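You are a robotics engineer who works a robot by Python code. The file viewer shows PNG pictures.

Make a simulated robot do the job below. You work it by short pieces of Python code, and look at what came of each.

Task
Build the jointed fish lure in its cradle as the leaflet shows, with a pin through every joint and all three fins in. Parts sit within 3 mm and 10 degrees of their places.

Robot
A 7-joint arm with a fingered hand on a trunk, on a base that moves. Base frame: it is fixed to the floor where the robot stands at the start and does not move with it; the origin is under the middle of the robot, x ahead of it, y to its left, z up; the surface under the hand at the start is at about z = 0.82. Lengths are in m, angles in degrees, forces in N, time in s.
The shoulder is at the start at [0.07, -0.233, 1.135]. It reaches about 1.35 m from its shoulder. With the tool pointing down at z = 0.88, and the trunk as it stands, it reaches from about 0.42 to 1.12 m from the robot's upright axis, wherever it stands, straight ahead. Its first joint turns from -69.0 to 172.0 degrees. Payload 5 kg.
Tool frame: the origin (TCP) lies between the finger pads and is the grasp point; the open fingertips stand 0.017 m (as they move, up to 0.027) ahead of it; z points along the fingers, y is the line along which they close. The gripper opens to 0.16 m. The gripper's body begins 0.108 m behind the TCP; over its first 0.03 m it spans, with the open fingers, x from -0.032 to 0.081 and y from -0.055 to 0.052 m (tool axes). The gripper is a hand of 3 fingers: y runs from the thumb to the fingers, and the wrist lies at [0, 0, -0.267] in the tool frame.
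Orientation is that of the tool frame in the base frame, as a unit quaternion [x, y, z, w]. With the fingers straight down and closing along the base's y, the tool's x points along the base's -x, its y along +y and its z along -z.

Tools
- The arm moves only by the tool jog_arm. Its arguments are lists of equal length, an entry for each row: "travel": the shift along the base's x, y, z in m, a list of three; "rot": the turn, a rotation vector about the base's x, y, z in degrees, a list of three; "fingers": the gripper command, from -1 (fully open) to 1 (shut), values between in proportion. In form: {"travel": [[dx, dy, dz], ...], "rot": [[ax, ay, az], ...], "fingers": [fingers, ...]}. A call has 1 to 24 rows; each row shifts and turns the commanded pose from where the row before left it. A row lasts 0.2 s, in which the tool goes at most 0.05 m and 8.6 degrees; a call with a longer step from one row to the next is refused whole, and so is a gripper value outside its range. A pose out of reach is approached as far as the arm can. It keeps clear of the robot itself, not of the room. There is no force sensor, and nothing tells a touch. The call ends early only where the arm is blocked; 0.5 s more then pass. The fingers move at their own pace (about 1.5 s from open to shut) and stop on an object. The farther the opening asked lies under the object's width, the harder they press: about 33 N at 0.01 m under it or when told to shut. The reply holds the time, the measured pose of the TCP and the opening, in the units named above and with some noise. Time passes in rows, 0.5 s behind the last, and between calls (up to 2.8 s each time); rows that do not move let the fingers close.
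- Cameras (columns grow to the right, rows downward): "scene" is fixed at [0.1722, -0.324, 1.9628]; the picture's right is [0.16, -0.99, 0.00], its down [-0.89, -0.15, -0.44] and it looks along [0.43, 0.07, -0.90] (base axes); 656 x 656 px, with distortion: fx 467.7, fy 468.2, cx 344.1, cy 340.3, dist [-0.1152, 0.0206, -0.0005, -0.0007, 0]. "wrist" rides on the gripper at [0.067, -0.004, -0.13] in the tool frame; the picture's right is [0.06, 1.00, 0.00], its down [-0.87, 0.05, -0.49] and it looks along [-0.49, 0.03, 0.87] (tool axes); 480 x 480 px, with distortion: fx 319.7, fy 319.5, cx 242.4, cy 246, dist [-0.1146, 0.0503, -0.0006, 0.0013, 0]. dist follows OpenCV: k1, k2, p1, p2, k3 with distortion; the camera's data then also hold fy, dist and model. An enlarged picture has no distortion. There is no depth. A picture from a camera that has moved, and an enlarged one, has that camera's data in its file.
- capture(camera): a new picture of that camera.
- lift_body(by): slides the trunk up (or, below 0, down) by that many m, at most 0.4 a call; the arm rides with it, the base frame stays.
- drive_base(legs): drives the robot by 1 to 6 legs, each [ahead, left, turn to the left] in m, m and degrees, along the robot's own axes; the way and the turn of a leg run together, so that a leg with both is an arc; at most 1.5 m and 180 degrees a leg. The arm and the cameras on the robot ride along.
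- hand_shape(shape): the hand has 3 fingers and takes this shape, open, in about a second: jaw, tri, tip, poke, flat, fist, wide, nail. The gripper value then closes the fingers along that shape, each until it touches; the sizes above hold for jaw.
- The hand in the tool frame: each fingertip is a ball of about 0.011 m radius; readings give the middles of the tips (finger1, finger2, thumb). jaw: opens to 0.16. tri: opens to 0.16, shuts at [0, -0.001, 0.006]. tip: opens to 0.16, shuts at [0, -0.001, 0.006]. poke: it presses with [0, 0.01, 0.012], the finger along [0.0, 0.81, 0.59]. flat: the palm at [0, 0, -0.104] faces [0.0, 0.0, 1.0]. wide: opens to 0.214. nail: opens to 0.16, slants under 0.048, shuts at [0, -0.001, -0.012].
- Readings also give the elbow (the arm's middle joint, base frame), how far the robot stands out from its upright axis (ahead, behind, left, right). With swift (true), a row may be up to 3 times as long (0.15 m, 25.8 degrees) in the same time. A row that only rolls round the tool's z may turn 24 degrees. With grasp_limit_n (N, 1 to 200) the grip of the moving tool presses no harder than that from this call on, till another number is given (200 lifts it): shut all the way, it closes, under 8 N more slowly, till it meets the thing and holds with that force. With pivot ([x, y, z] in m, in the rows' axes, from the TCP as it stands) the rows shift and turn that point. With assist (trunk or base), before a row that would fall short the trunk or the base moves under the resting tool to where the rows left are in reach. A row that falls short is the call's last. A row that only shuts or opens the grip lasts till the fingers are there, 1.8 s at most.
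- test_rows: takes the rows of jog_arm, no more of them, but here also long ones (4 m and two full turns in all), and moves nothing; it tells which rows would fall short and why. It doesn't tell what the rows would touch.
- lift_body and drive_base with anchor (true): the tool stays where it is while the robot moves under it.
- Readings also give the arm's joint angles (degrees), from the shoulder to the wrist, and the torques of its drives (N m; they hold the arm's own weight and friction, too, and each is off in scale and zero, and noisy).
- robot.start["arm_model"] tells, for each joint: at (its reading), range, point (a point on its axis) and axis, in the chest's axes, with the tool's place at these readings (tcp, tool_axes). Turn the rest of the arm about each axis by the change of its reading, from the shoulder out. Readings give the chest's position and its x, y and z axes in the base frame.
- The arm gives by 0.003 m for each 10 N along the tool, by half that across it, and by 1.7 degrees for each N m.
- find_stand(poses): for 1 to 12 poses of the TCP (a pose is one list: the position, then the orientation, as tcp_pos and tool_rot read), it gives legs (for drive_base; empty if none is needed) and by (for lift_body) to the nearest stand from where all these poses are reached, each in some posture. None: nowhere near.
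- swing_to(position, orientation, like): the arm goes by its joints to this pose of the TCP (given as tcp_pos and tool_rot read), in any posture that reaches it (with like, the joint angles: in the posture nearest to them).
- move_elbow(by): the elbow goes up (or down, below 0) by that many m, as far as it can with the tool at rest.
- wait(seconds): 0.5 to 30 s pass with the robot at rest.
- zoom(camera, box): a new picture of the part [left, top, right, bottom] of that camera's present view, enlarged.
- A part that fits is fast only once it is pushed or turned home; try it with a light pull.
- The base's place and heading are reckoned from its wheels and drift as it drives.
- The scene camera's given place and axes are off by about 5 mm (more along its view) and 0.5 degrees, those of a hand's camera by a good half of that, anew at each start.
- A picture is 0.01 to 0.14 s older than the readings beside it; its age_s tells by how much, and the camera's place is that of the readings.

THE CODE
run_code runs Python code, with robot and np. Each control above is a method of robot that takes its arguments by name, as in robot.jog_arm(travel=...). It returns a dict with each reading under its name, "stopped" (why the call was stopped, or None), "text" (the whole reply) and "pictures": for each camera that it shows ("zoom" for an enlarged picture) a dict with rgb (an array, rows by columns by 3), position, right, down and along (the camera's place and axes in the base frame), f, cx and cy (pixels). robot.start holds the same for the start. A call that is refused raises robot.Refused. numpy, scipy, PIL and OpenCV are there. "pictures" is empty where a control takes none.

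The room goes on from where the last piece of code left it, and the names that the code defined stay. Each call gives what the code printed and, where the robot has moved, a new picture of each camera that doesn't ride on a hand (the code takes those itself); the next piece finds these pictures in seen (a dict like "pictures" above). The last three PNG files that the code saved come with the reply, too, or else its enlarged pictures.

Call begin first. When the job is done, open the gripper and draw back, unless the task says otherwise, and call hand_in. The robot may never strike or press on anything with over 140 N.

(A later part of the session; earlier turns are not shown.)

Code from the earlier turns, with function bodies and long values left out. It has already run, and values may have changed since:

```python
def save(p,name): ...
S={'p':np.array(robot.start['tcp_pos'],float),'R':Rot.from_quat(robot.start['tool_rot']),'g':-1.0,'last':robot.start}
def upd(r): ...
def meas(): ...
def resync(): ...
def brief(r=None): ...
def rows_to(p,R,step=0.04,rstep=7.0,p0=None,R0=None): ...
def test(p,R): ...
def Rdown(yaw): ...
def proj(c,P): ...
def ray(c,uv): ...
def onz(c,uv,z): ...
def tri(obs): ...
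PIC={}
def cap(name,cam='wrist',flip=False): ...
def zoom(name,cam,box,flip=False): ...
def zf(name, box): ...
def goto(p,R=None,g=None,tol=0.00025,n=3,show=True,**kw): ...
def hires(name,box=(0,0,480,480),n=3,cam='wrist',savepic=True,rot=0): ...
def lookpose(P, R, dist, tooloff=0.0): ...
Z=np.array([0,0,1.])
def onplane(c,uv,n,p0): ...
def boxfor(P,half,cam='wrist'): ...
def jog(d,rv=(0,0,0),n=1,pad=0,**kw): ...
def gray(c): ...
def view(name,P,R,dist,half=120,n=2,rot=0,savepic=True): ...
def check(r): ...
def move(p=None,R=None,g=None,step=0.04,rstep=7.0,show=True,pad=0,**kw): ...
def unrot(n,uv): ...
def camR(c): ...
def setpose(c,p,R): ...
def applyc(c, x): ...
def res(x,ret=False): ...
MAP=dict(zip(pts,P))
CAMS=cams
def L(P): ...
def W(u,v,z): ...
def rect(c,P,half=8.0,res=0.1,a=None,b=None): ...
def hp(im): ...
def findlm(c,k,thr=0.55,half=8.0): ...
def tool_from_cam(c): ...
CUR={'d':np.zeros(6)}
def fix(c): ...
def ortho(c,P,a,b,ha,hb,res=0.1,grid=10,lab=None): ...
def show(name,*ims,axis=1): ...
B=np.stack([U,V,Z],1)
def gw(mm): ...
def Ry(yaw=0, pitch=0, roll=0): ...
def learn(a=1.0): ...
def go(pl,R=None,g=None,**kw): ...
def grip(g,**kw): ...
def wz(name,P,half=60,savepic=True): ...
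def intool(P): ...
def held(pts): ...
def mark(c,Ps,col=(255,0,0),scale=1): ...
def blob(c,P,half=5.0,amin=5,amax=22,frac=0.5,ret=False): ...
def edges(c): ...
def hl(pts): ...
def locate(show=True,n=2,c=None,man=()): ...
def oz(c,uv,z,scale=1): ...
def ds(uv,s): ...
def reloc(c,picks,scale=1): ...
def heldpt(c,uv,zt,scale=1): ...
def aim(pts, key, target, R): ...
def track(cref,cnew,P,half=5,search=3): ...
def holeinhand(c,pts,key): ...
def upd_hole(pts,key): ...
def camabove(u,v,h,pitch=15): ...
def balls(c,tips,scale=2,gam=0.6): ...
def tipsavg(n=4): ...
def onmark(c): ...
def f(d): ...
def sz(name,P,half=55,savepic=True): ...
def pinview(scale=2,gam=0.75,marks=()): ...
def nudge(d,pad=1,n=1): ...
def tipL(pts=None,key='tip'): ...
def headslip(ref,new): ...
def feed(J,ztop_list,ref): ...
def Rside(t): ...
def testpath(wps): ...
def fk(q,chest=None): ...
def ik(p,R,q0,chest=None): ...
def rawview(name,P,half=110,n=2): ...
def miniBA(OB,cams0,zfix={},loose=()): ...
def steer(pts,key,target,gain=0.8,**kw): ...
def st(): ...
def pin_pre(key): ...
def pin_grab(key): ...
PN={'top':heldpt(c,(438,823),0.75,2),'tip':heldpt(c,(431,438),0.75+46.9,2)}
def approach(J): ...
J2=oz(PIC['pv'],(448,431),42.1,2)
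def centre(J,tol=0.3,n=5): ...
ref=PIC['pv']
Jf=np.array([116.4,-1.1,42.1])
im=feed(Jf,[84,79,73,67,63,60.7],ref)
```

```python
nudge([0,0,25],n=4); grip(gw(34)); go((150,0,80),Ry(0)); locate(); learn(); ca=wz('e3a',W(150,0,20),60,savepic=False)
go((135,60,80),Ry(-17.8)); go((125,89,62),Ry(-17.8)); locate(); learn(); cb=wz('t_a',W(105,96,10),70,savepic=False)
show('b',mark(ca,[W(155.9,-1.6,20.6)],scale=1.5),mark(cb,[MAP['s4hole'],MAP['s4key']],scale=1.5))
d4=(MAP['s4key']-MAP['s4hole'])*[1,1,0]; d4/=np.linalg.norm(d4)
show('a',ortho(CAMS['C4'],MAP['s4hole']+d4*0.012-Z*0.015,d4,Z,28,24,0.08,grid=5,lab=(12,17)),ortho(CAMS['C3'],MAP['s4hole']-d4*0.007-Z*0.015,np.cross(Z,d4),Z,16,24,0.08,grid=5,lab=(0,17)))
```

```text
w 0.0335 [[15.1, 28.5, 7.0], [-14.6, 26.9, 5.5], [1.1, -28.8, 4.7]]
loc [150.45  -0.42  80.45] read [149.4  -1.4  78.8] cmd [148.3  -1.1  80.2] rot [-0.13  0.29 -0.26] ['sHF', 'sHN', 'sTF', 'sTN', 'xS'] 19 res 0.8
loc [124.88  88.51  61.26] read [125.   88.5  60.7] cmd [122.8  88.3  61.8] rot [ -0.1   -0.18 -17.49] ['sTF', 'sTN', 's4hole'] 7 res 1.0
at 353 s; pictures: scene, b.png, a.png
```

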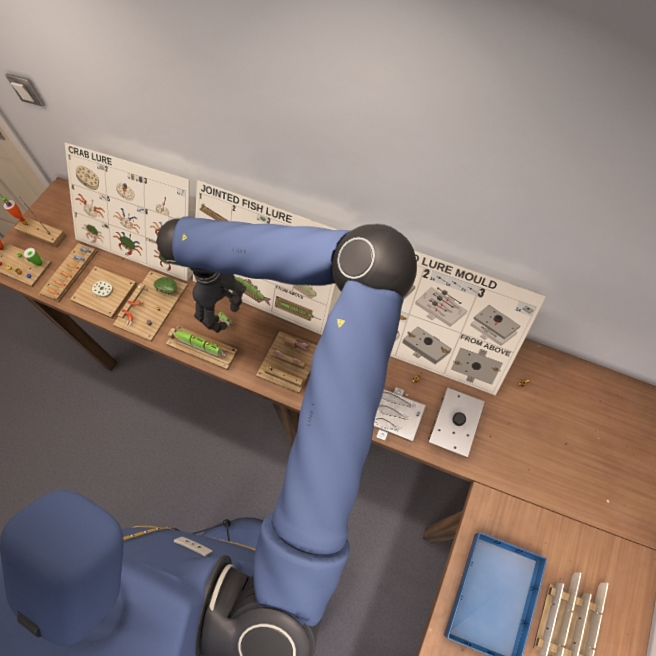

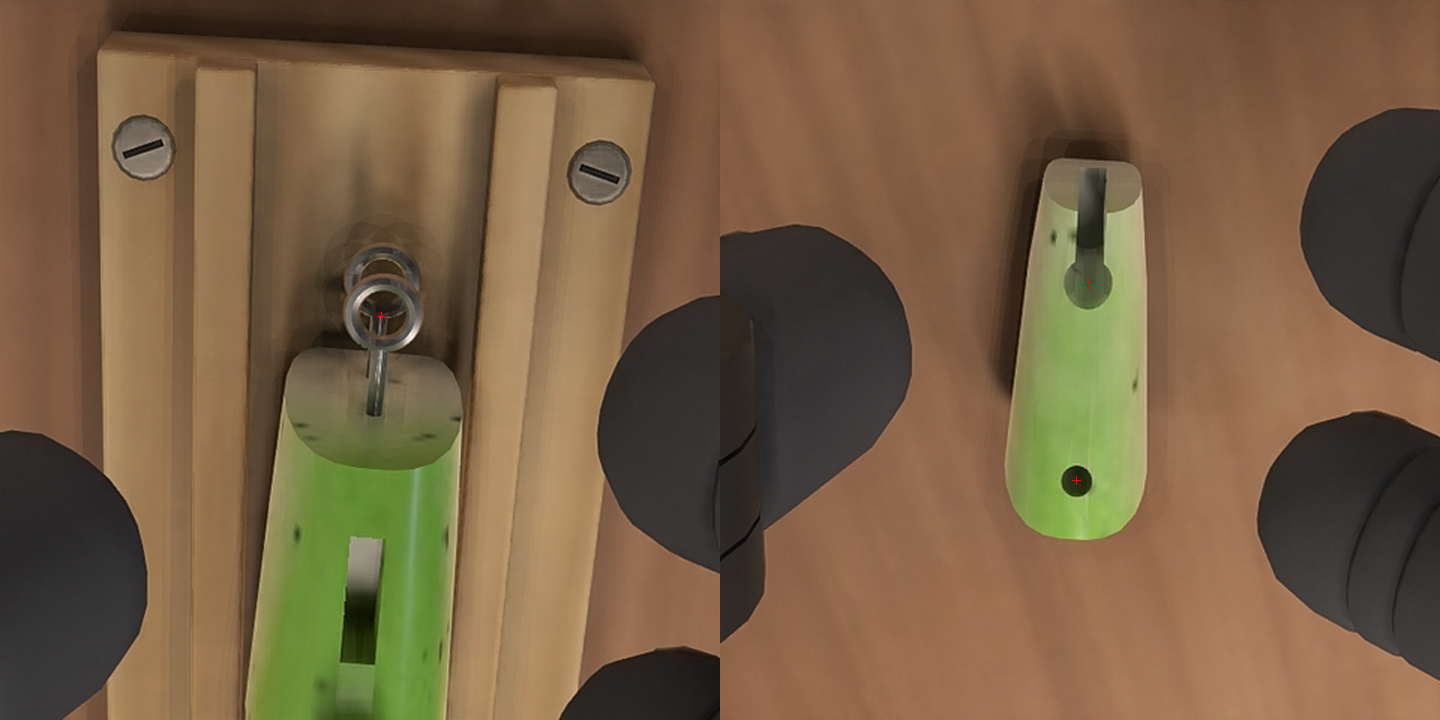

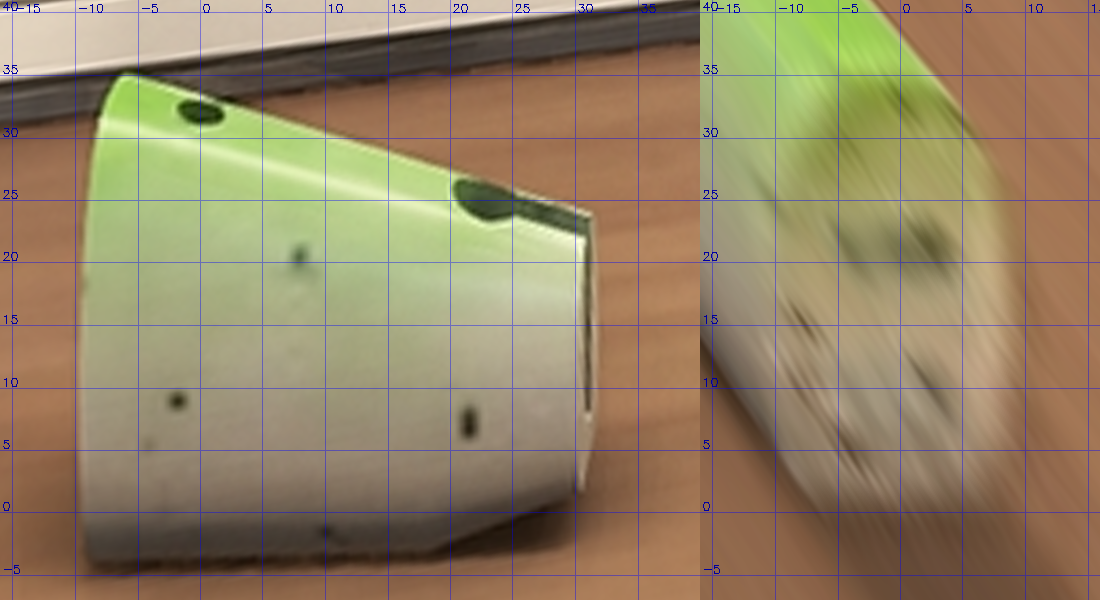

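```python
E3=oz(ca,(384,313),20.6,1.5); print(E3, oz(ca,(383.5,282),9.5,1.5))
n4=np.cross(Z,d4); g4=L(MAP['s4hole']+d4*0.012-n4*0.001); g4[2]=11.3; R4=Ry(-13.5)
grip(gw(28))
go(g4+[0,0,42],R4,step=0.01); locate(); learn()
go(g4+[0,0,8],R4,step=0.008); locate(); learn()
go(g4,R4,step=0.004); locate()
c=wz('s4pre',CUR['p'],90,savepic=False); show('b',mark(c,[MAP['s4hole'],MAP['s4key']],scale=2))
```

```text
[156.26  -1.9   20.6 ] [156.14  -1.95   9.5 ]
w 0.0265 [[14.9, 24.7, 7.6], [-15.8, 25.1, 6.5], [-0.3, -25.9, 5.3]]
loc [104.78  95.28  52.71] read [105.2  95.5  53.4] cmd [103.3  94.5  53.8] rot [ -0.11  -0.   -13.73] ['sTF', 'sTN', 's4hole'] 3 res 1.5
loc [105.62  95.1   19.63] read [105.9  94.7  19.7] cmd [104.   93.9  20.4] rot [  0.33   0.3  -13.22] ['sTF', 's4hole'] 0 res 0.1
loc [104.89  94.98  12.28] read [104.4  93.8  12. ] cmd [103.8  93.6  12.1] rot [  0.07  -0.29 -13.21] ['sTF', 's4hole'] 0 res 0.1
at 358 s; pictures: scene, b.png
```

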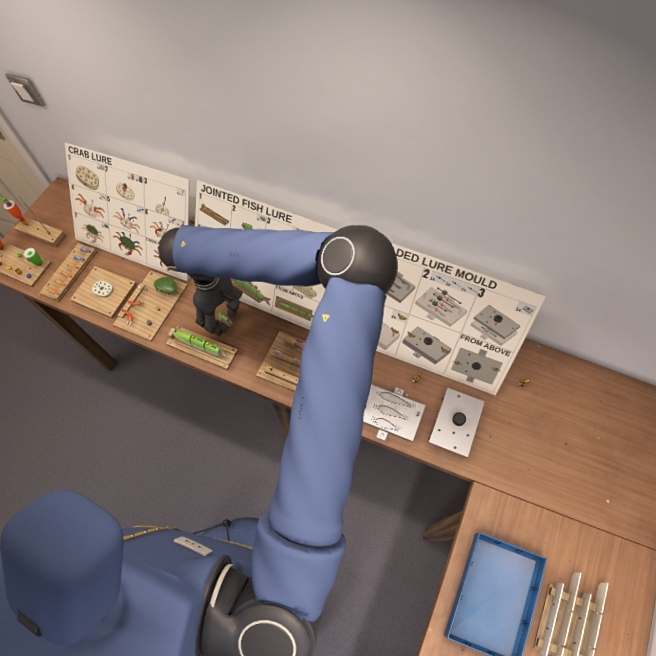

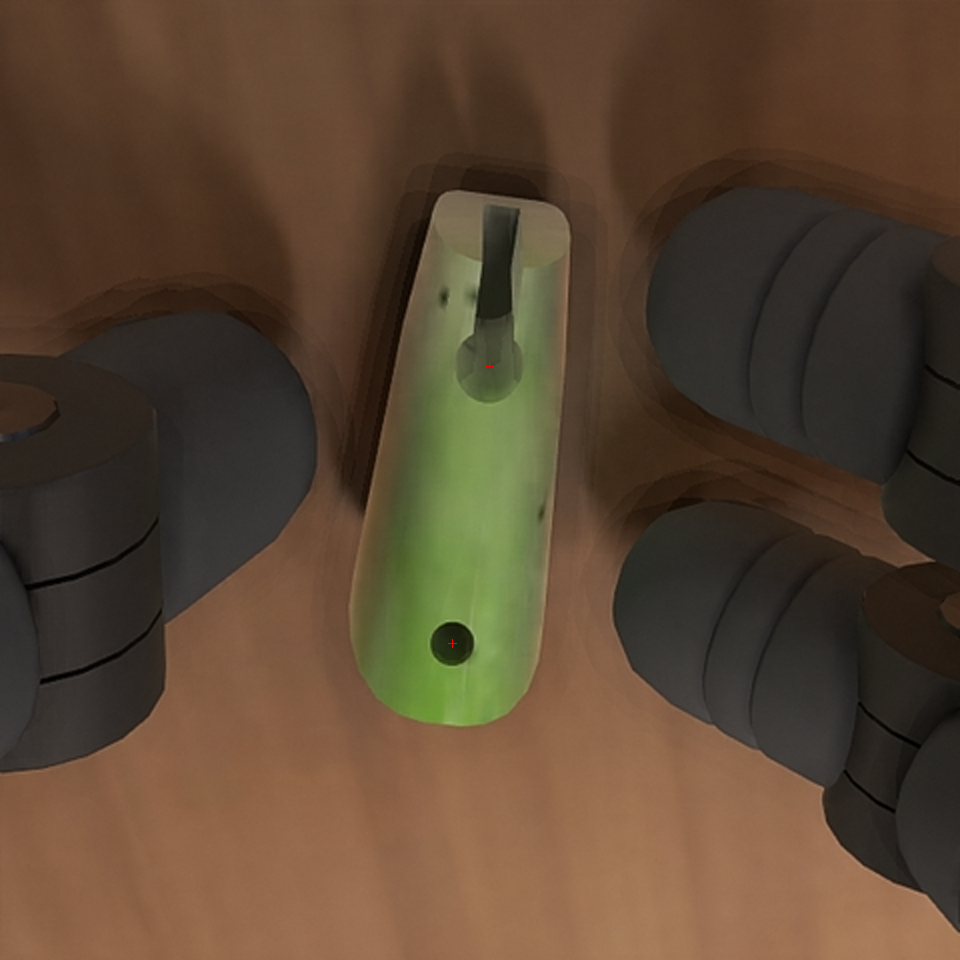

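```python
MAP['s4bot']=onplane(PIC['s4pre'],ds((501,207.5),2),d4,MAP['s4hole']+d4*0.031); print(L(MAP['s4bot']),(MAP['s4bot']-MAP['s4hole'])@n4*1e3)
nudge([0.5,-0.3,-0.8]); locate()
S4={k:intool(MAP[k]) for k in ('s4hole','s4key','s4bot')}; zg4=L(CUR['p'])[2]+11.8; print(S4,zg4)
BL=set()
grip(1.0,grasp_limit_n=6)
locate(); c1=wz('s4post',CUR['p'],90,savepic=False); a=mark(c1,held(S4).values(),scale=1.5)
nudge([0,0,12],n=3); nudge([0,0,45],n=4); locate(); c2=wz('s4up',CUR['p'],90,savepic=False); b=mark(c2,held(S4).values(),scale=1.5)
show('b',a,b)
```

```text
[123.8398  89.9464  -4.314 ] 0.08013901223912598
loc [104.92  94.66  10.99] read [104.4  95.3  11.4] cmd [104.3  93.3  11.3] rot [  0.14  -0.39 -13.21] ['sTF', 's4hole'] 0 res 0.2
{'s4hole': array([-11.3484,  -2.1553,  -9.2259]), 's4key': array([11.5092, -0.2992, -2.2252]), 's4bot': array([19.4017,  0.3176, 15.4287])} 22.79094882327012
w 0.0109 [[14.5, 15.6, 8.0], [-14.6, 17.2, 6.5], [0.2, -16.5, 5.4]]
loc [104.93  94.75  11.57] read [104.4  95.2  11.3] cmd [104.3  93.3  11.3] rot [  0.16  -0.39 -13.14] ['sTF'] 0 res 0.0
loc [105.34  94.83  68.57] read [104.4  93.5  68.1] cmd [104.3  93.3  68.3] rot [  0.17  -0.35 -13.26] ['sTF', 'sTN'] 4 res 1.1
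at 363 s; pictures: scene, b.png
```

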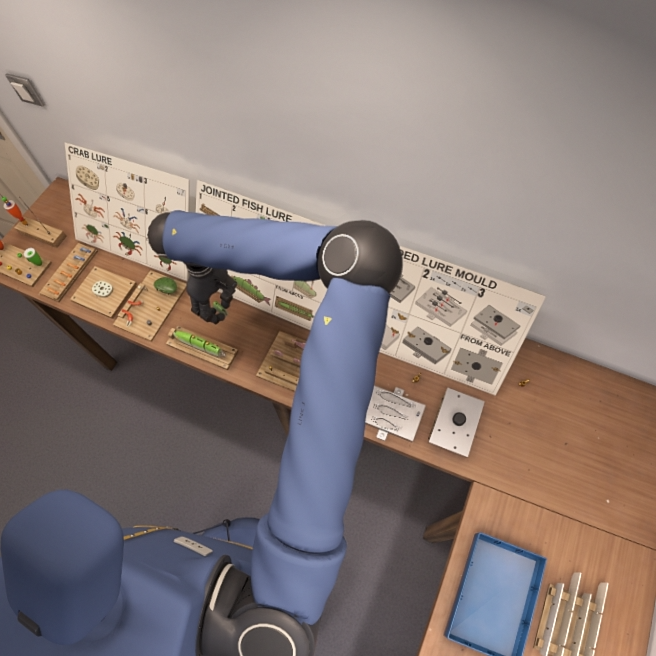

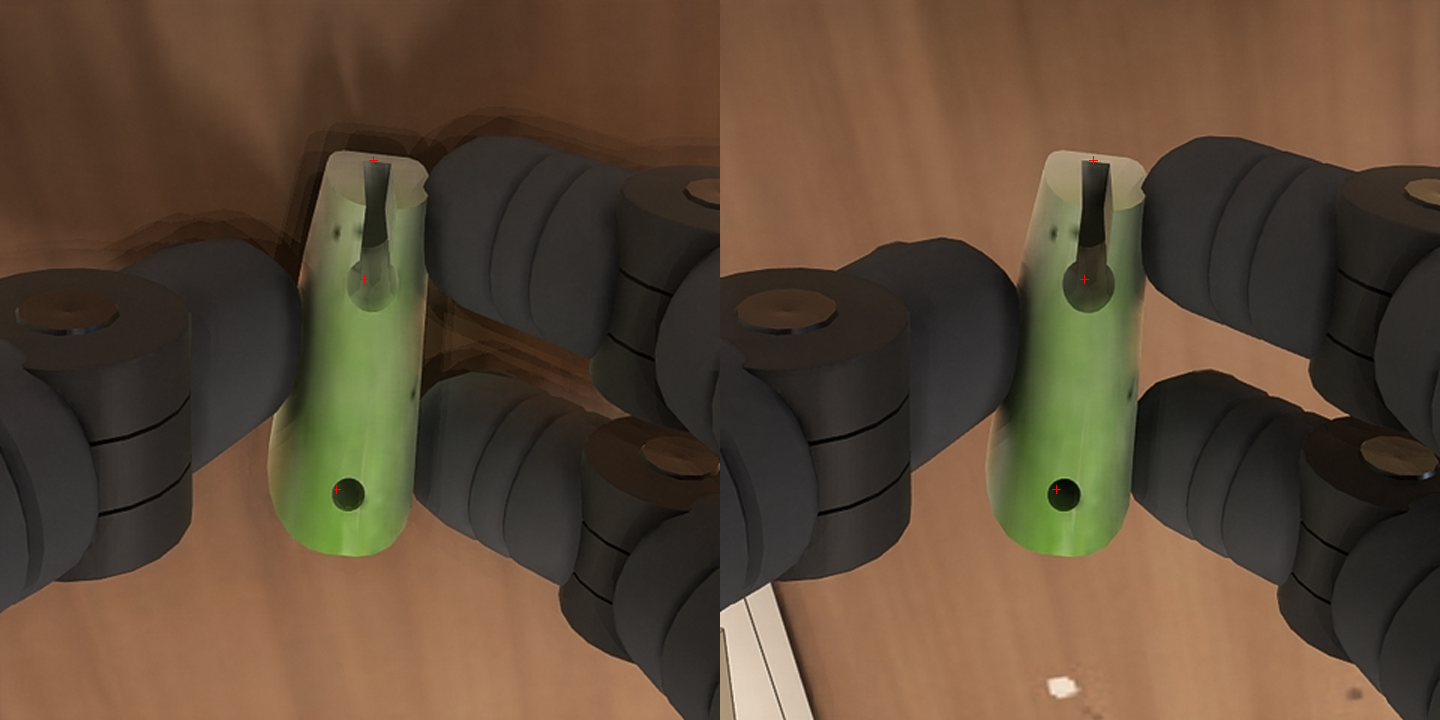

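```python
H4={k:heldpt(c2,uv,S4[k][2],1.5) for k,uv in dict(s4hole=(344,494.5),s4key=(369,286),s4bot=(376,162)).items()}; print(H4)
A=np.array([[1,v[0],v[2]] for v in H4.values()]); co=np.linalg.solve(A,[v[1] for v in H4.values()]); print('y=a+bx+cz',co,np.degrees(co[1:]))
psi=np.degrees(np.arctan(co[1])); R4p=Ry(psi)
z4=zg4-H4['s4hole'][2]; print(z4)
go((150,50,80),Ry(psi/2)); go(aim(H4,'s4hole',(176,-1.9,z4+45),R4p),R4p); locate(); learn(); hl(H4)
go(aim(H4,'s4hole',(174,-1.9,z4+8),R4p),R4p,step=0.008); locate(); learn(0.7); hl(H4)
c=wz('b',CUR['p'],100,savepic=False); show('b',mark(c,list(held(H4).values())+[W(*E3)],scale=1.5))
```

```text
{'s4hole': array([-12.0547,  -1.1558,  -9.2259]), 's4key': array([10.7702,  0.2788, -2.2252]), 's4bot': array([19.1249,  0.6586, 15.4287])}
y=a+bx+cz [-0.4514  0.0658 -0.0096] [ 3.7703 -0.5515]
32.01686476624064
loc [188.28  -2.25  67.61] read [187.7  -1.7  68.1] cmd [186.5  -3.4  68.6] rot [ 0.02 -0.08  3.53] ['sHF', 'sHN', 'sTN', 'bN', 'xS'] 16 res 0.6
{'s4hole': array([176.16,  -1.84,  76.82]), 's4key': array([199.04,  -1.87,  69.85]), 's4bot': array([207.43,  -1.73,  52.2 ])}
loc [185.97  -1.97  31.12] read [185.3  -1.3  30. ] cmd [184.3  -3.4  31.8] rot [-0.22 -0.18  4.01] ['sHF', 'sHN', 'bN', 'xS'] 19 res 0.7
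{'s4hole': array([173.83,  -1.63,  40.31]), 's4key': array([196.72,  -1.49,  33.38]), 's4bot': array([205.14,  -1.35,  15.75])}
at 367 s; pictures: scene, b.png
```

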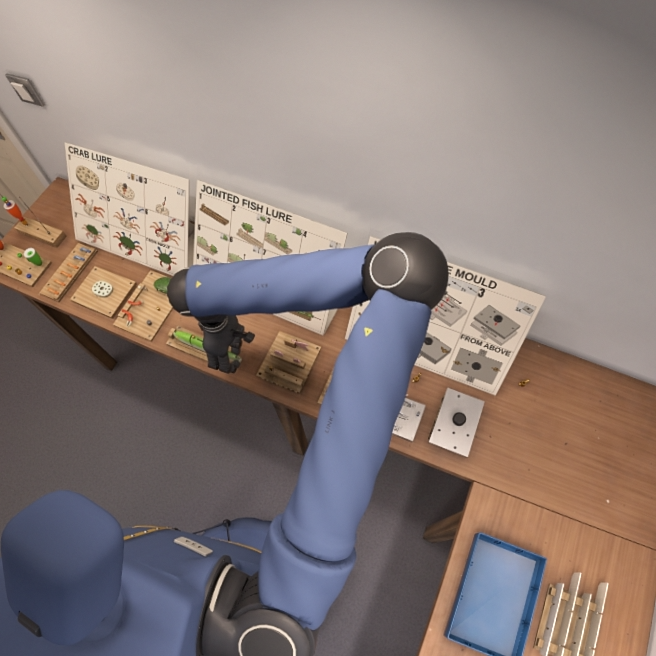

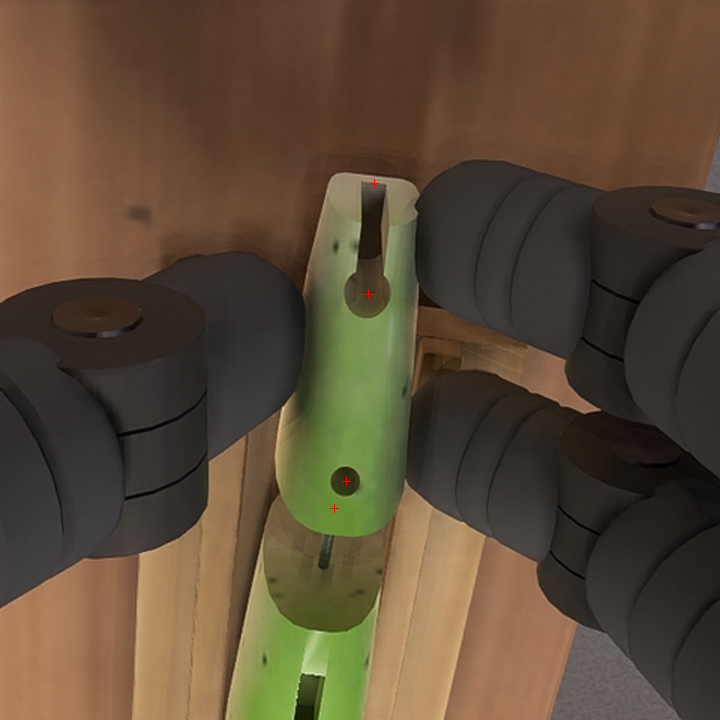

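```python
cref=CUR['full']; Ps3=W(134,-1.5,38.3)
def st4():
    o=blob(CUR['full'],held(H4)['s4hole'],ret=True); h=L(o[0])
    print('hole',h.round(2),[k for k,o in CUR['ob']],'seg3',track(cref,CUR['full'],Ps3,half=8),'slip',holeinhand(CUR['full'],H4,'s4hole')); return h
h=st4()
for u,z in ((171,z4+2),(168.5,z4+0.5),(165.5,z4+0.4),(162.5,z4+0.4),(159.5,z4+0.4)):
    d=np.array([u,-1.8,z])-h; nudge(d,n=max(1,int(np.linalg.norm(d)/1.5))); locate(show=False); h=st4()
    if np.abs(holeinhand(CUR['full'],H4,'s4hole')).max()>0.7: break
c=wz('b',CUR['p'],100,savepic=False); show('b',mark(c,list(held(H4).values()),scale=1.5))
```

```text
hole [173.8   -1.52  40.31] ['sHF', 'sHN', 'bN', 'xS'] seg3 [ 0. -0.  1.] slip [-0.02 -0.11 -0.  ]
hole [170.92  -1.16  35.44] ['sHF', 'sHN', 'bN', 'xS'] seg3 [ 0.1  -0.    0.95] slip [ 0.06 -0.69 -0.  ]
hole [169.2   -1.97  34.87] ['sHF', 'sHN', 'bN', 'xS'] seg3 [ 0.1  -0.    0.95] slip [-0.03 -0.09  0.  ]
hole [166.35  -2.51  34.27] ['sHF', 'sHN', 'sTN', 'bN', 'xS'] seg3 [-0.6  -0.    0.96] slip [-0.05  0.24 -0.  ]
hole [165.04  -2.43  34.  ] ['sHF', 'sHN', 'sTN', 'bN', 'xS'] seg3 [-1.    0.4   0.91] slip [ 0.22  0.88 -0.  ]
at 370 s; pictures: scene, b.png
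```

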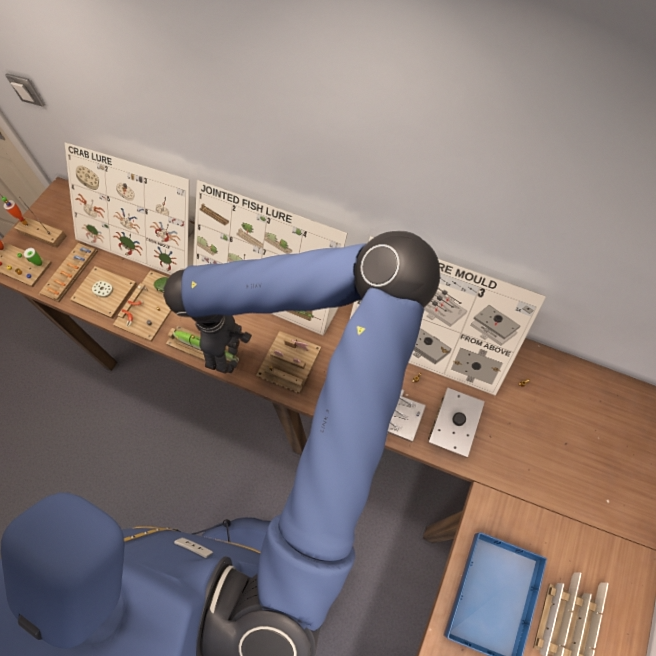

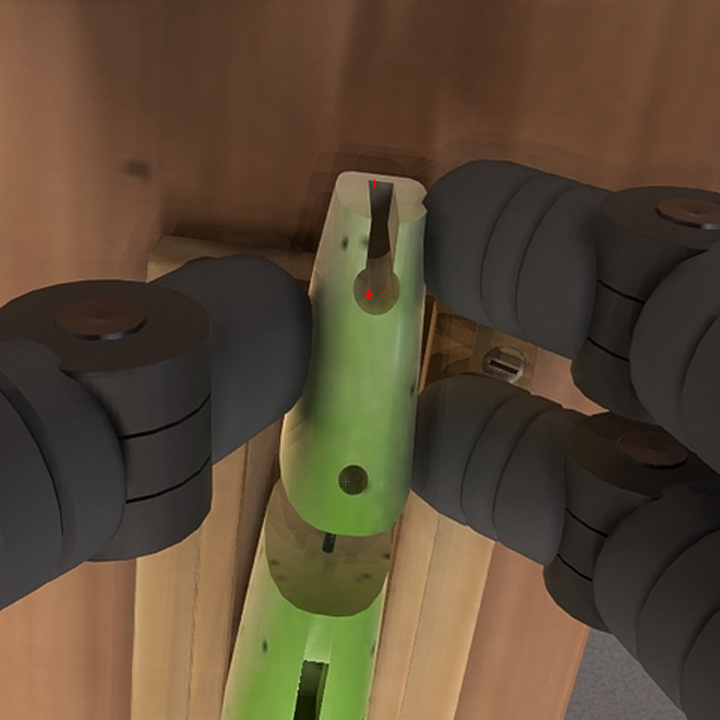

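```python
print(L(S['p']),L(CUR['p']),S['last']['fingertips'])
nudge([4,0,4],n=3); nudge([6,0,4],n=3); nudge([4,0,35],n=4); locate(); learn(); print('seg3',track(cref,CUR['full'],Ps3,half=8))
c=wz('b',CUR['p'],90,savepic=False); show('b',mark(c,list(held(H4).values()),scale=1.5))
```

```text
[171.5319  -3.4641  18.2437] [176.8699  -1.877   24.7807] [[0.0143, 0.0166, 0.0072], [-0.0146, 0.0177, 0.0064], [-0.0003, -0.0166, 0.0038]]
loc [187.72  -1.54  60.61] read [186.5  -1.8  59.3] cmd [185.5  -3.5  61.2] rot [ 0.09 -0.01  3.94] ['sHF', 'sHN', 'sTN', 'bN', 'xS'] 15 res 0.8
seg3 [-1.6   0.5   0.86]
at 373 s; pictures: scene, b.png
```

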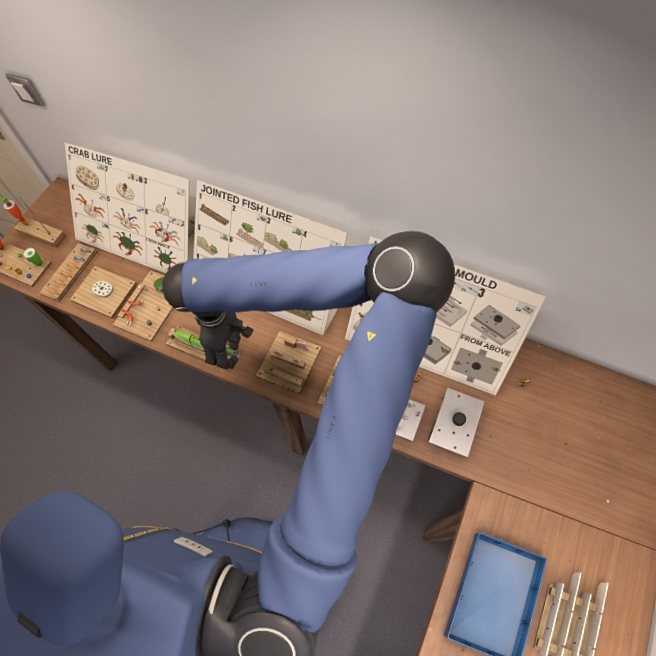

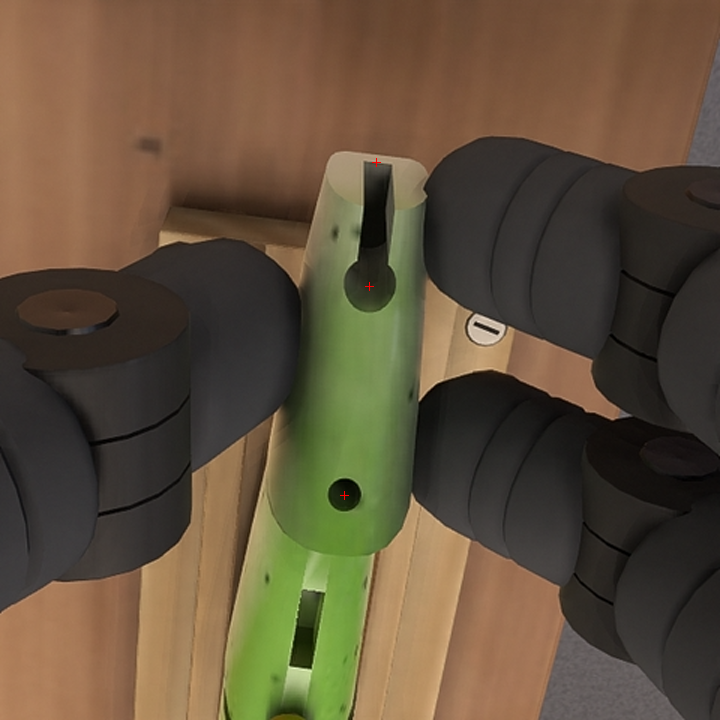

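```python
go((188,0,85),R4p); go((130,80,80),R4p); go((125,80,30),R4p,step=0.01); locate(); learn()
go((125,80,14),R4p,step=0.004); locate(); learn(0.7)
nudge([0,0,10.8-L(CUR['p'])[2]],n=3); locate(); hl(H4)
grip(gw(26)); locate()
c=wz('s4pre',CUR['p'],90,savepic=False); show('b',mark(c,list(held(H4).values()),scale=2))
```

```text
loc [123.72  80.05  30.05] read [124.   80.1  30.7] cmd [122.8  78.1  30.6] rot [-0.02 -0.18  4.06] ['sHF', 'sTF', 'sTN', 'xS'] 2 res 2.5
loc [125.54  79.45  13.35] read [126.   79.8  12.2] cmd [124.1  78.   14.6] rot [-0.09 -0.05  3.51] ['sHF', 'sTF', 'xS'] 1 res 1.5
loc [125.55  79.76  11.93] read [125.   79.1  13. ] cmd [124.1  78.   12. ] rot [-0.05 -0.02  3.54] ['sHF', 'sTF', 'xS'] 1 res 1.6
{'s4hole': array([113.44,  80.18,  21.15]), 's4key': array([136.31,  80.15,  14.15]), 's4bot': array([144.68,  80.27,  -3.5 ])}
w 0.0253 [[15.3, 23.3, 6.0], [-14.7, 23.3, 5.9], [0.1, -25.4, 5.1]]
loc [125.57  79.69  11.64] read [125.   79.   12.9] cmd [124.1  78.   12. ] rot [-0.07 -0.02  3.55] ['sHF', 'sTF', 'xS'] 1 res 2.1
at 381 s; pictures: scene, b.png
```

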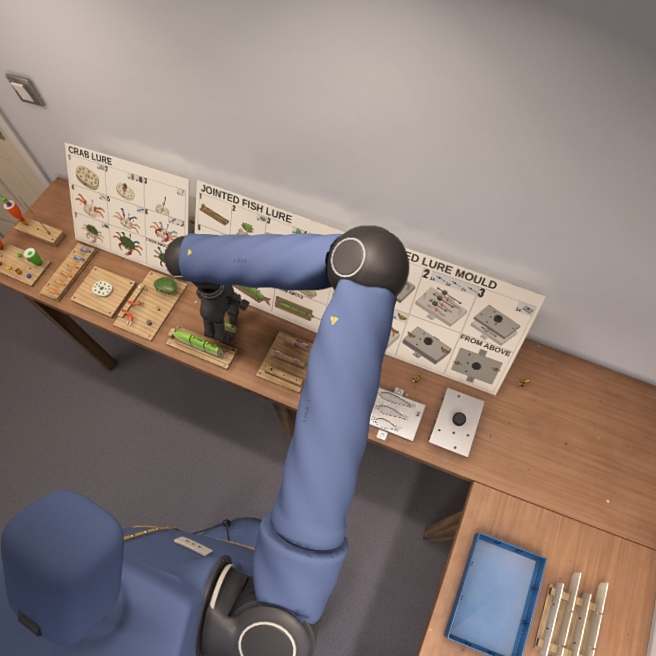

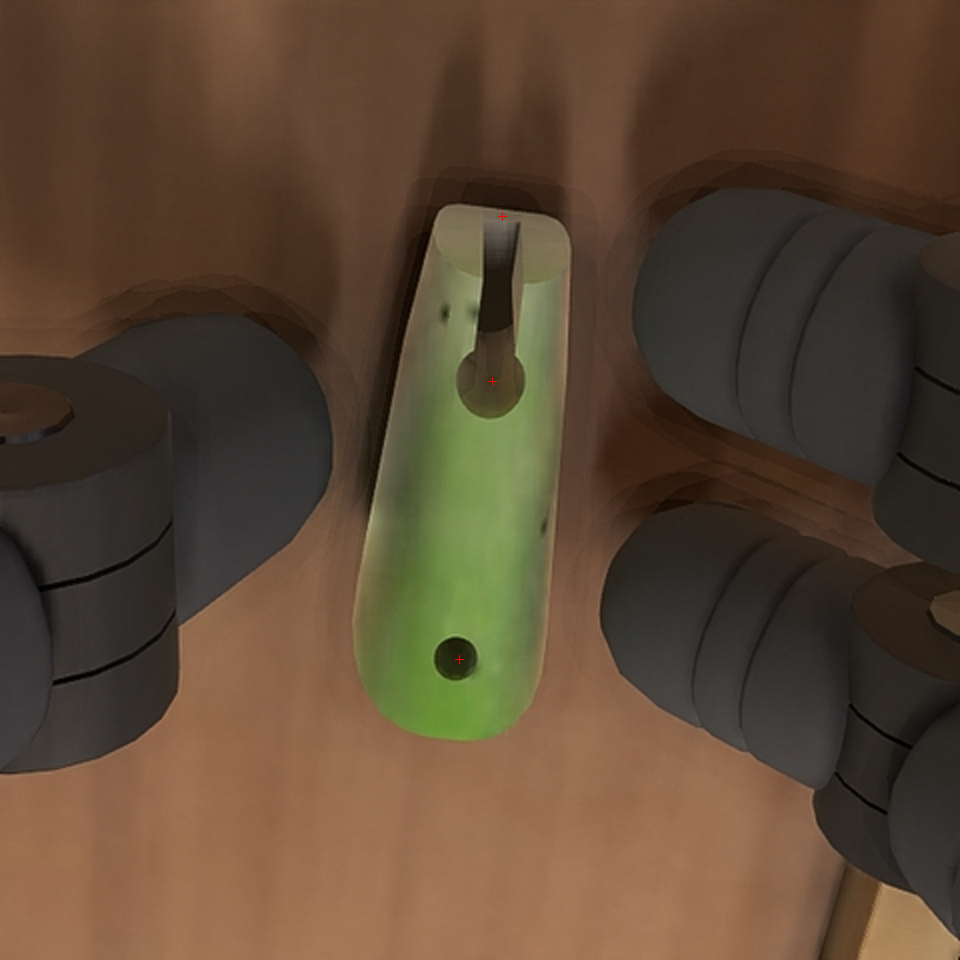

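```python
c=PIC['s4pre']
for k,uv,z in (('s4hole',(455.5,658.5),20.15),('s4key',(490.5,382),13.29),('s4bot',(502,221.5),-4.31)): MAP[k]=W(*oz(c,uv,z,2)); print(k,L(MAP[k]))
BL={'s4hole'}
nudge([-0.8,0,4.2],n=2); locate()
if abs(L(CUR['p'])[2]-15.6)>0.6: nudge([0,0,15.6-L(CUR['p'])[2]]); locate()
S4={k:intool(MAP[k]) for k in ('s4hole','s4key','s4bot')}; zg4=L(CUR['p'])[2]+11.8; print(S4,zg4)
BL=set()
grip(1.0,grasp_limit_n=6)
locate(); c1=wz('s4post',CUR['p'],90,savepic=False); a=mark(c1,held(S4).values(),scale=1.5)
nudge([0,0,12],n=3); nudge([0,0,50],n=4); locate(); c2=wz('s4up',CUR['p'],90,savepic=False); b=mark(c2,held(S4).values(),scale=1.5)
show('b',a,b)
```

```text
s4hole [113.07  80.36  20.15]
s4key [136.03  80.18  13.29]
s4bot [144.05  80.07  -4.31]
loc [124.59  79.67  15.74] read [124.4  79.5  15.6] cmd [123.3  78.   16.2] rot [-0.01 -0.04  3.52] ['sHF', 'sTF', 'xS', 's4hole'] 1 res 1.7
{'s4hole': array([-11.4546,  -1.3916,  -4.4189]), 's4key': array([11.4459,  0.197 ,  2.458 ]), 's4bot': array([19.4312,  0.7963, 20.0639])} 27.539650419500653
w 0.0096 [[15.4, 15.9, 5.2], [-15.0, 17.1, 6.9], [-0.5, -15.8, 5.5]]
loc [124.57  79.74  16.16] read [124.4  79.5  15.7] cmd [123.3  78.   16.2] rot [-0.01 -0.11  3.56] ['sHF', 'sTF', 'xS'] 1 res 1.4
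loc [124.7   79.57  78.32] read [123.4  79.7  78.3] cmd [123.3  78.   78.2] rot [ 0.08 -0.06  3.51] ['sHF', 'sTF', 'sTN', 'xS'] 4 res 0.9
at 387 s; pictures: scene, b.png
```

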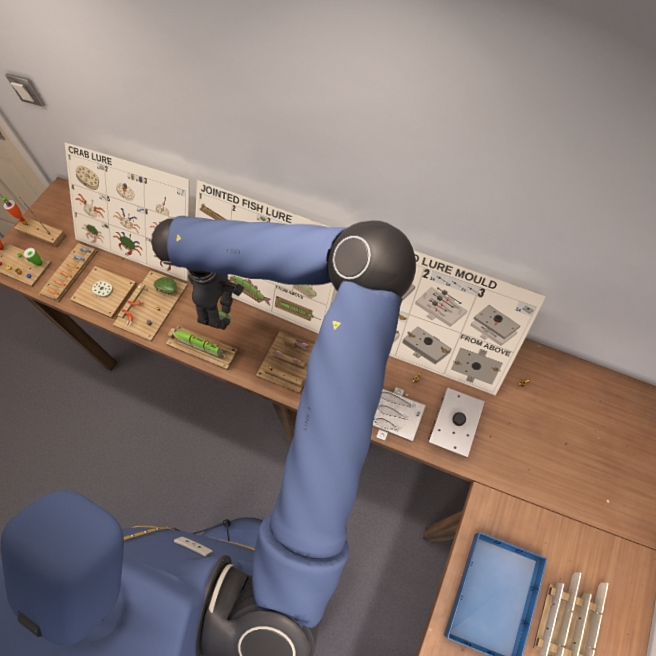

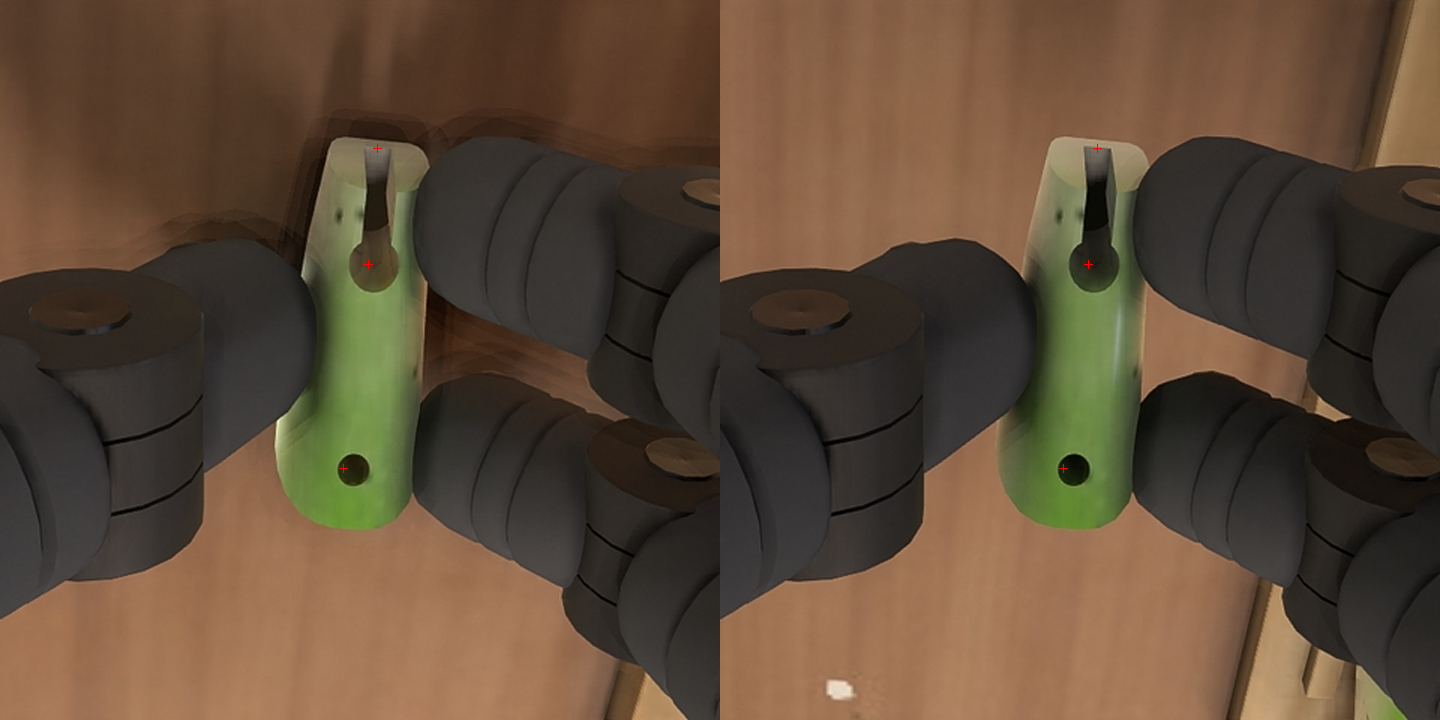

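```python
H4={k:heldpt(c2,uv,S4[k][2],1.5) for k,uv in dict(s4hole=(353.5,469.5),s4key=(374,265.5),s4bot=(378,148)).items()}; print(H4)
A=np.array([[1,v[0],v[2]] for v in H4.values()]); co=np.linalg.solve(A,[v[1] for v in H4.values()]); print('y=a+bx+cz',co,np.degrees(co[1:]))
psi=np.degrees(np.arctan(co[1])); roll4=np.degrees(np.arctan(co[2])); R4p=Ry(psi,0,-roll4)
nrm=R4p.apply([-co[1],1,-co[2]])@B; print('side normal',nrm)
z4=zg4-H4['s4hole'][2]; print(z4)
go((170,40,90),R4p); go(aim(H4,'s4hole',(200,-1.5,z4+25),R4p),R4p,step=0.02); locate(); learn(); hl(H4)
c=wz('b',W(150,0,25),70,savepic=False); show('b',mark(c,[W(*E3)],scale=2))
```

```text
{'s4hole': array([-11.621 ,  -0.1277,  -4.4189]), 's4key': array([11.2842,  0.8321,  2.458 ]), 's4bot': array([19.4025,  0.9274, 20.0639])}
y=a+bx+cz [ 0.3442  0.0467 -0.0161] [ 2.6784 -0.9248]
side normal [-0.     -1.0007 -0.0323]
31.958592515760678
loc [211.46  -1.02  53.48] read [209.6  -2.8  53.1] cmd [210.3  -2.6  53.6] rot [0.94 0.02 2.58] ['sHF', 'sHN', 'bN', 'xS'] 19 res 0.8
{'s4hole': array([199.85,  -1.48,  57.9 ]), 's4key': array([222.77,  -1.3 ,  51.01]), 's4bot': array([230.87,  -0.74,  33.41])}
at 389 s; pictures: scene, b.png
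```

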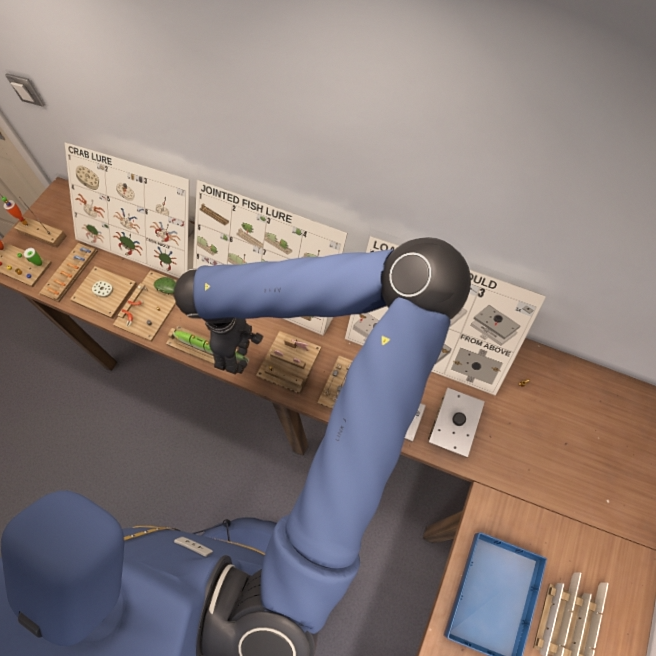

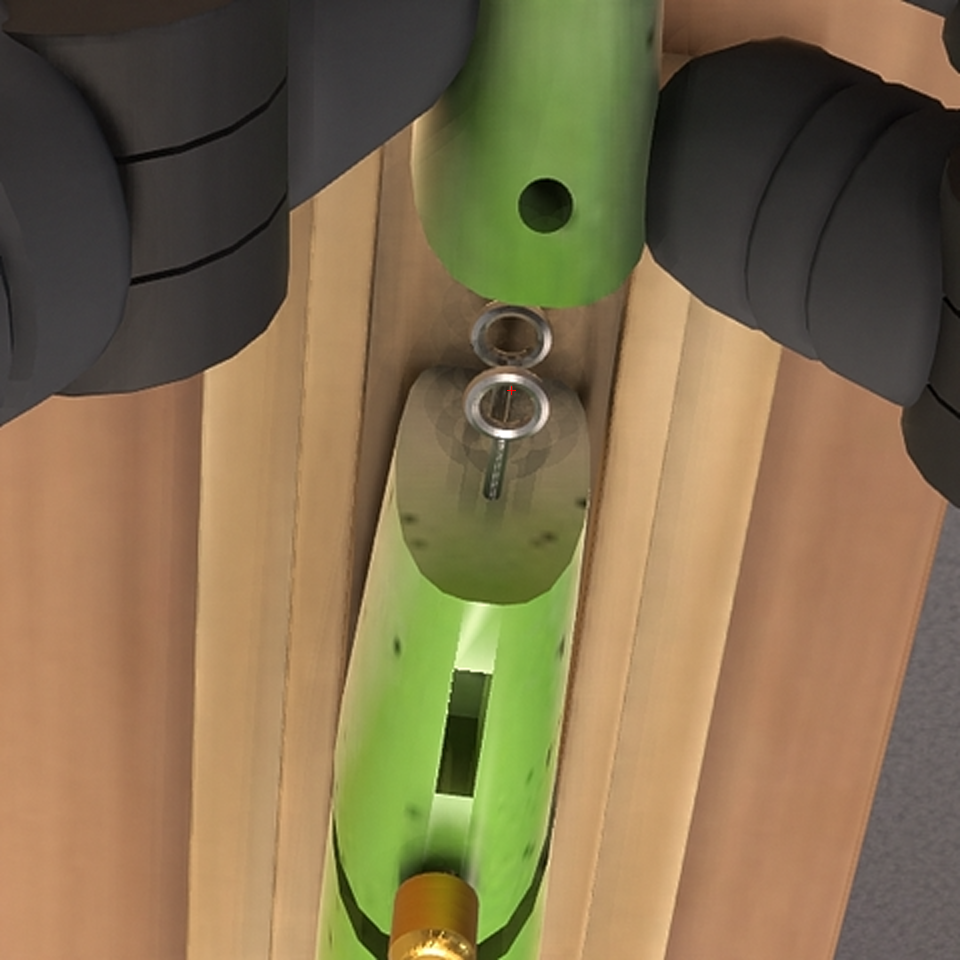

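```python
E3=oz(c,(507,403),20.6,2); print(E3,oz(c,(511,335),9.5,2))
R4p=Ry(psi,0,roll4)
go(aim(H4,'s4hole',(174,E3[1],z4+8),R4p),R4p,step=0.008); locate(); learn(0.7); hl(H4)
go(aim(H4,'s4hole',(171,E3[1],z4+2.5),R4p),R4p,step=0.003); locate(); learn(0.7); hl(H4)
cref=CUR['full']; Ps3=W(132.5,-1.2,38.3)
for u in (168.5,166.5,164,161.5):
    go(aim(H4,'s4hole',(u,E3[1],z4+0.3),R4p),R4p,step=0.0015); locate(show=False); h=st4()
    th=track(cref,CUR['full'],Ps3,half=8)
    if np.abs(holeinhand(CUR['full'],H4,'s4hole')).max()>0.6 or abs(th[0])>0.45 or h[2]>z4+1.3: print('check'); break
    learn(0.4)
c=wz('b',CUR['p'],100,savepic=False); show('b',mark(c,list(held(H4).values()),scale=1.5))
```

```text
[154.66  -1.7   20.6 ] [154.61  -1.67   9.5 ]
loc [185.93  -1.06  35.09] read [185.6  -1.   32.8] cmd [184.5  -2.9  35.6] rot [-1.12 -0.22  2.57] ['sHF', 'sHN', 'bN', 'xS'] 18 res 0.8
{'s4hole': array([174.29,  -1.37,  39.47]), 's4key': array([197.25,  -1.43,  32.69]), 's4bot': array([205.43,  -1.5 ,  15.11])}
loc [182.88  -1.49  29.74] read [182.3  -1.1  29.5] cmd [181.3  -3.1  30.5] rot [-0.65  0.13  2.55] ['sHF', 'sHN', 'bN', 'xS'] 18 res 0.7
{'s4hole': array([171.27,  -1.83,  34.19]), 's4key': array([194.18,  -1.85,  27.26]), 's4bot': array([202.26,  -1.79,   9.64])}
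hole [168.64  -1.59  32.32] ['sHF', 'sHN', 'sTN', 'bN', 'xS'] seg3 [ 0.1  -0.    0.96] slip [-0.04 -0.01 -0.  ]
hole [166.65  -1.85  32.28] ['sHF', 'sHN', 'sTN', 'bN', 'xS'] seg3 [ 0.1  -0.    0.96] slip [-0.03 -0.03 -0.  ]
hole [163.94  -2.27  32.3 ] ['sHF', 'sHN', 'sTN', 'bN', 'xS'] seg3 [ 0.1  -0.    0.96] slip [-0.06 -0.07 -0.  ]
hole [161.49  -1.4   32.38] ['sHF', 'sHN', 'bN', 'xS'] seg3 [-0.1  -0.    0.95] slip [-0.04 -0.08 -0.  ]
at 394 s; pictures: scene, b.png
```

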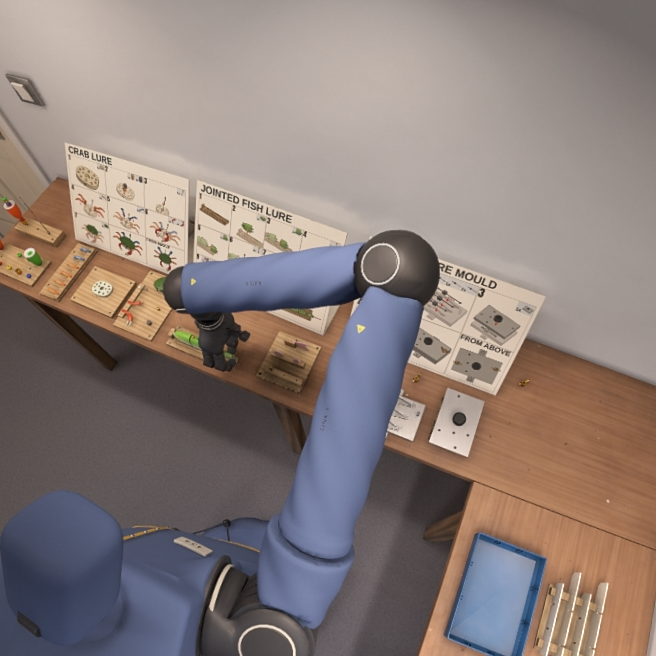

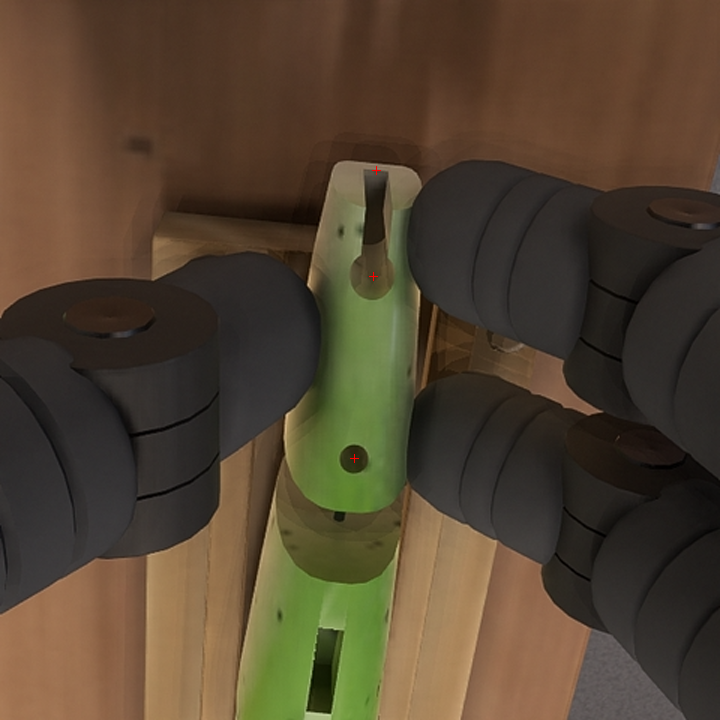

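```python
for u,v in ((159,-1.6),(157,-0.8),(156,0.3),(155.2,0.8),(154.7,0.0)):
    go(aim(H4,'s4hole',(u,v,z4+0.3),R4p),R4p,step=0.001); locate(show=False); h=st4()
    th=track(cref,CUR['full'],Ps3,half=8)
    if np.abs(holeinhand(CUR['full'],H4,'s4hole')).max()>0.7 or abs(th[0])>0.7 or h[2]>z4+1.3: print('check'); break
    learn(0.4)
c=wz('b',CUR['p'],110,savepic=False); show('b',mark(c,list(held(H4).values())+[W(u,0,z) for u,z in ((74,54),(84,46),(100.5,44.3),(115,50.5),(124,40),(137,37))],scale=2))
```

```text
hole [159.43  -1.12  32.6 ] ['sHF', 'sHN', 'xS'] seg3 [ 0.   -0.    0.95] slip [-0.03 -0.1  -0.  ]
hole [157.3   -0.89  32.59] ['sHF', 'sHN', 'xS'] seg3 [ 0.1  -0.    0.94] slip [-0.02 -0.12 -0.  ]
hole [156.01   0.15  32.9 ] ['sHF', 'sHN', 'xS'] seg3 [0.  0.5 0.9] slip [-0.03 -0.14 -0.  ]
hole [155.42   1.07  32.85] ['sHF', 'sHN', 'xS'] seg3 [0.   0.9  0.77] slip [-0.01 -0.05 -0.  ]
hole [154.33   0.54  32.69] ['sHF', 'sHN', 'xS'] seg3 [-0.1   0.9   0.78] slip [-0.1  -0.14 -0.  ]
at 399 s; pictures: scene, b.png
```

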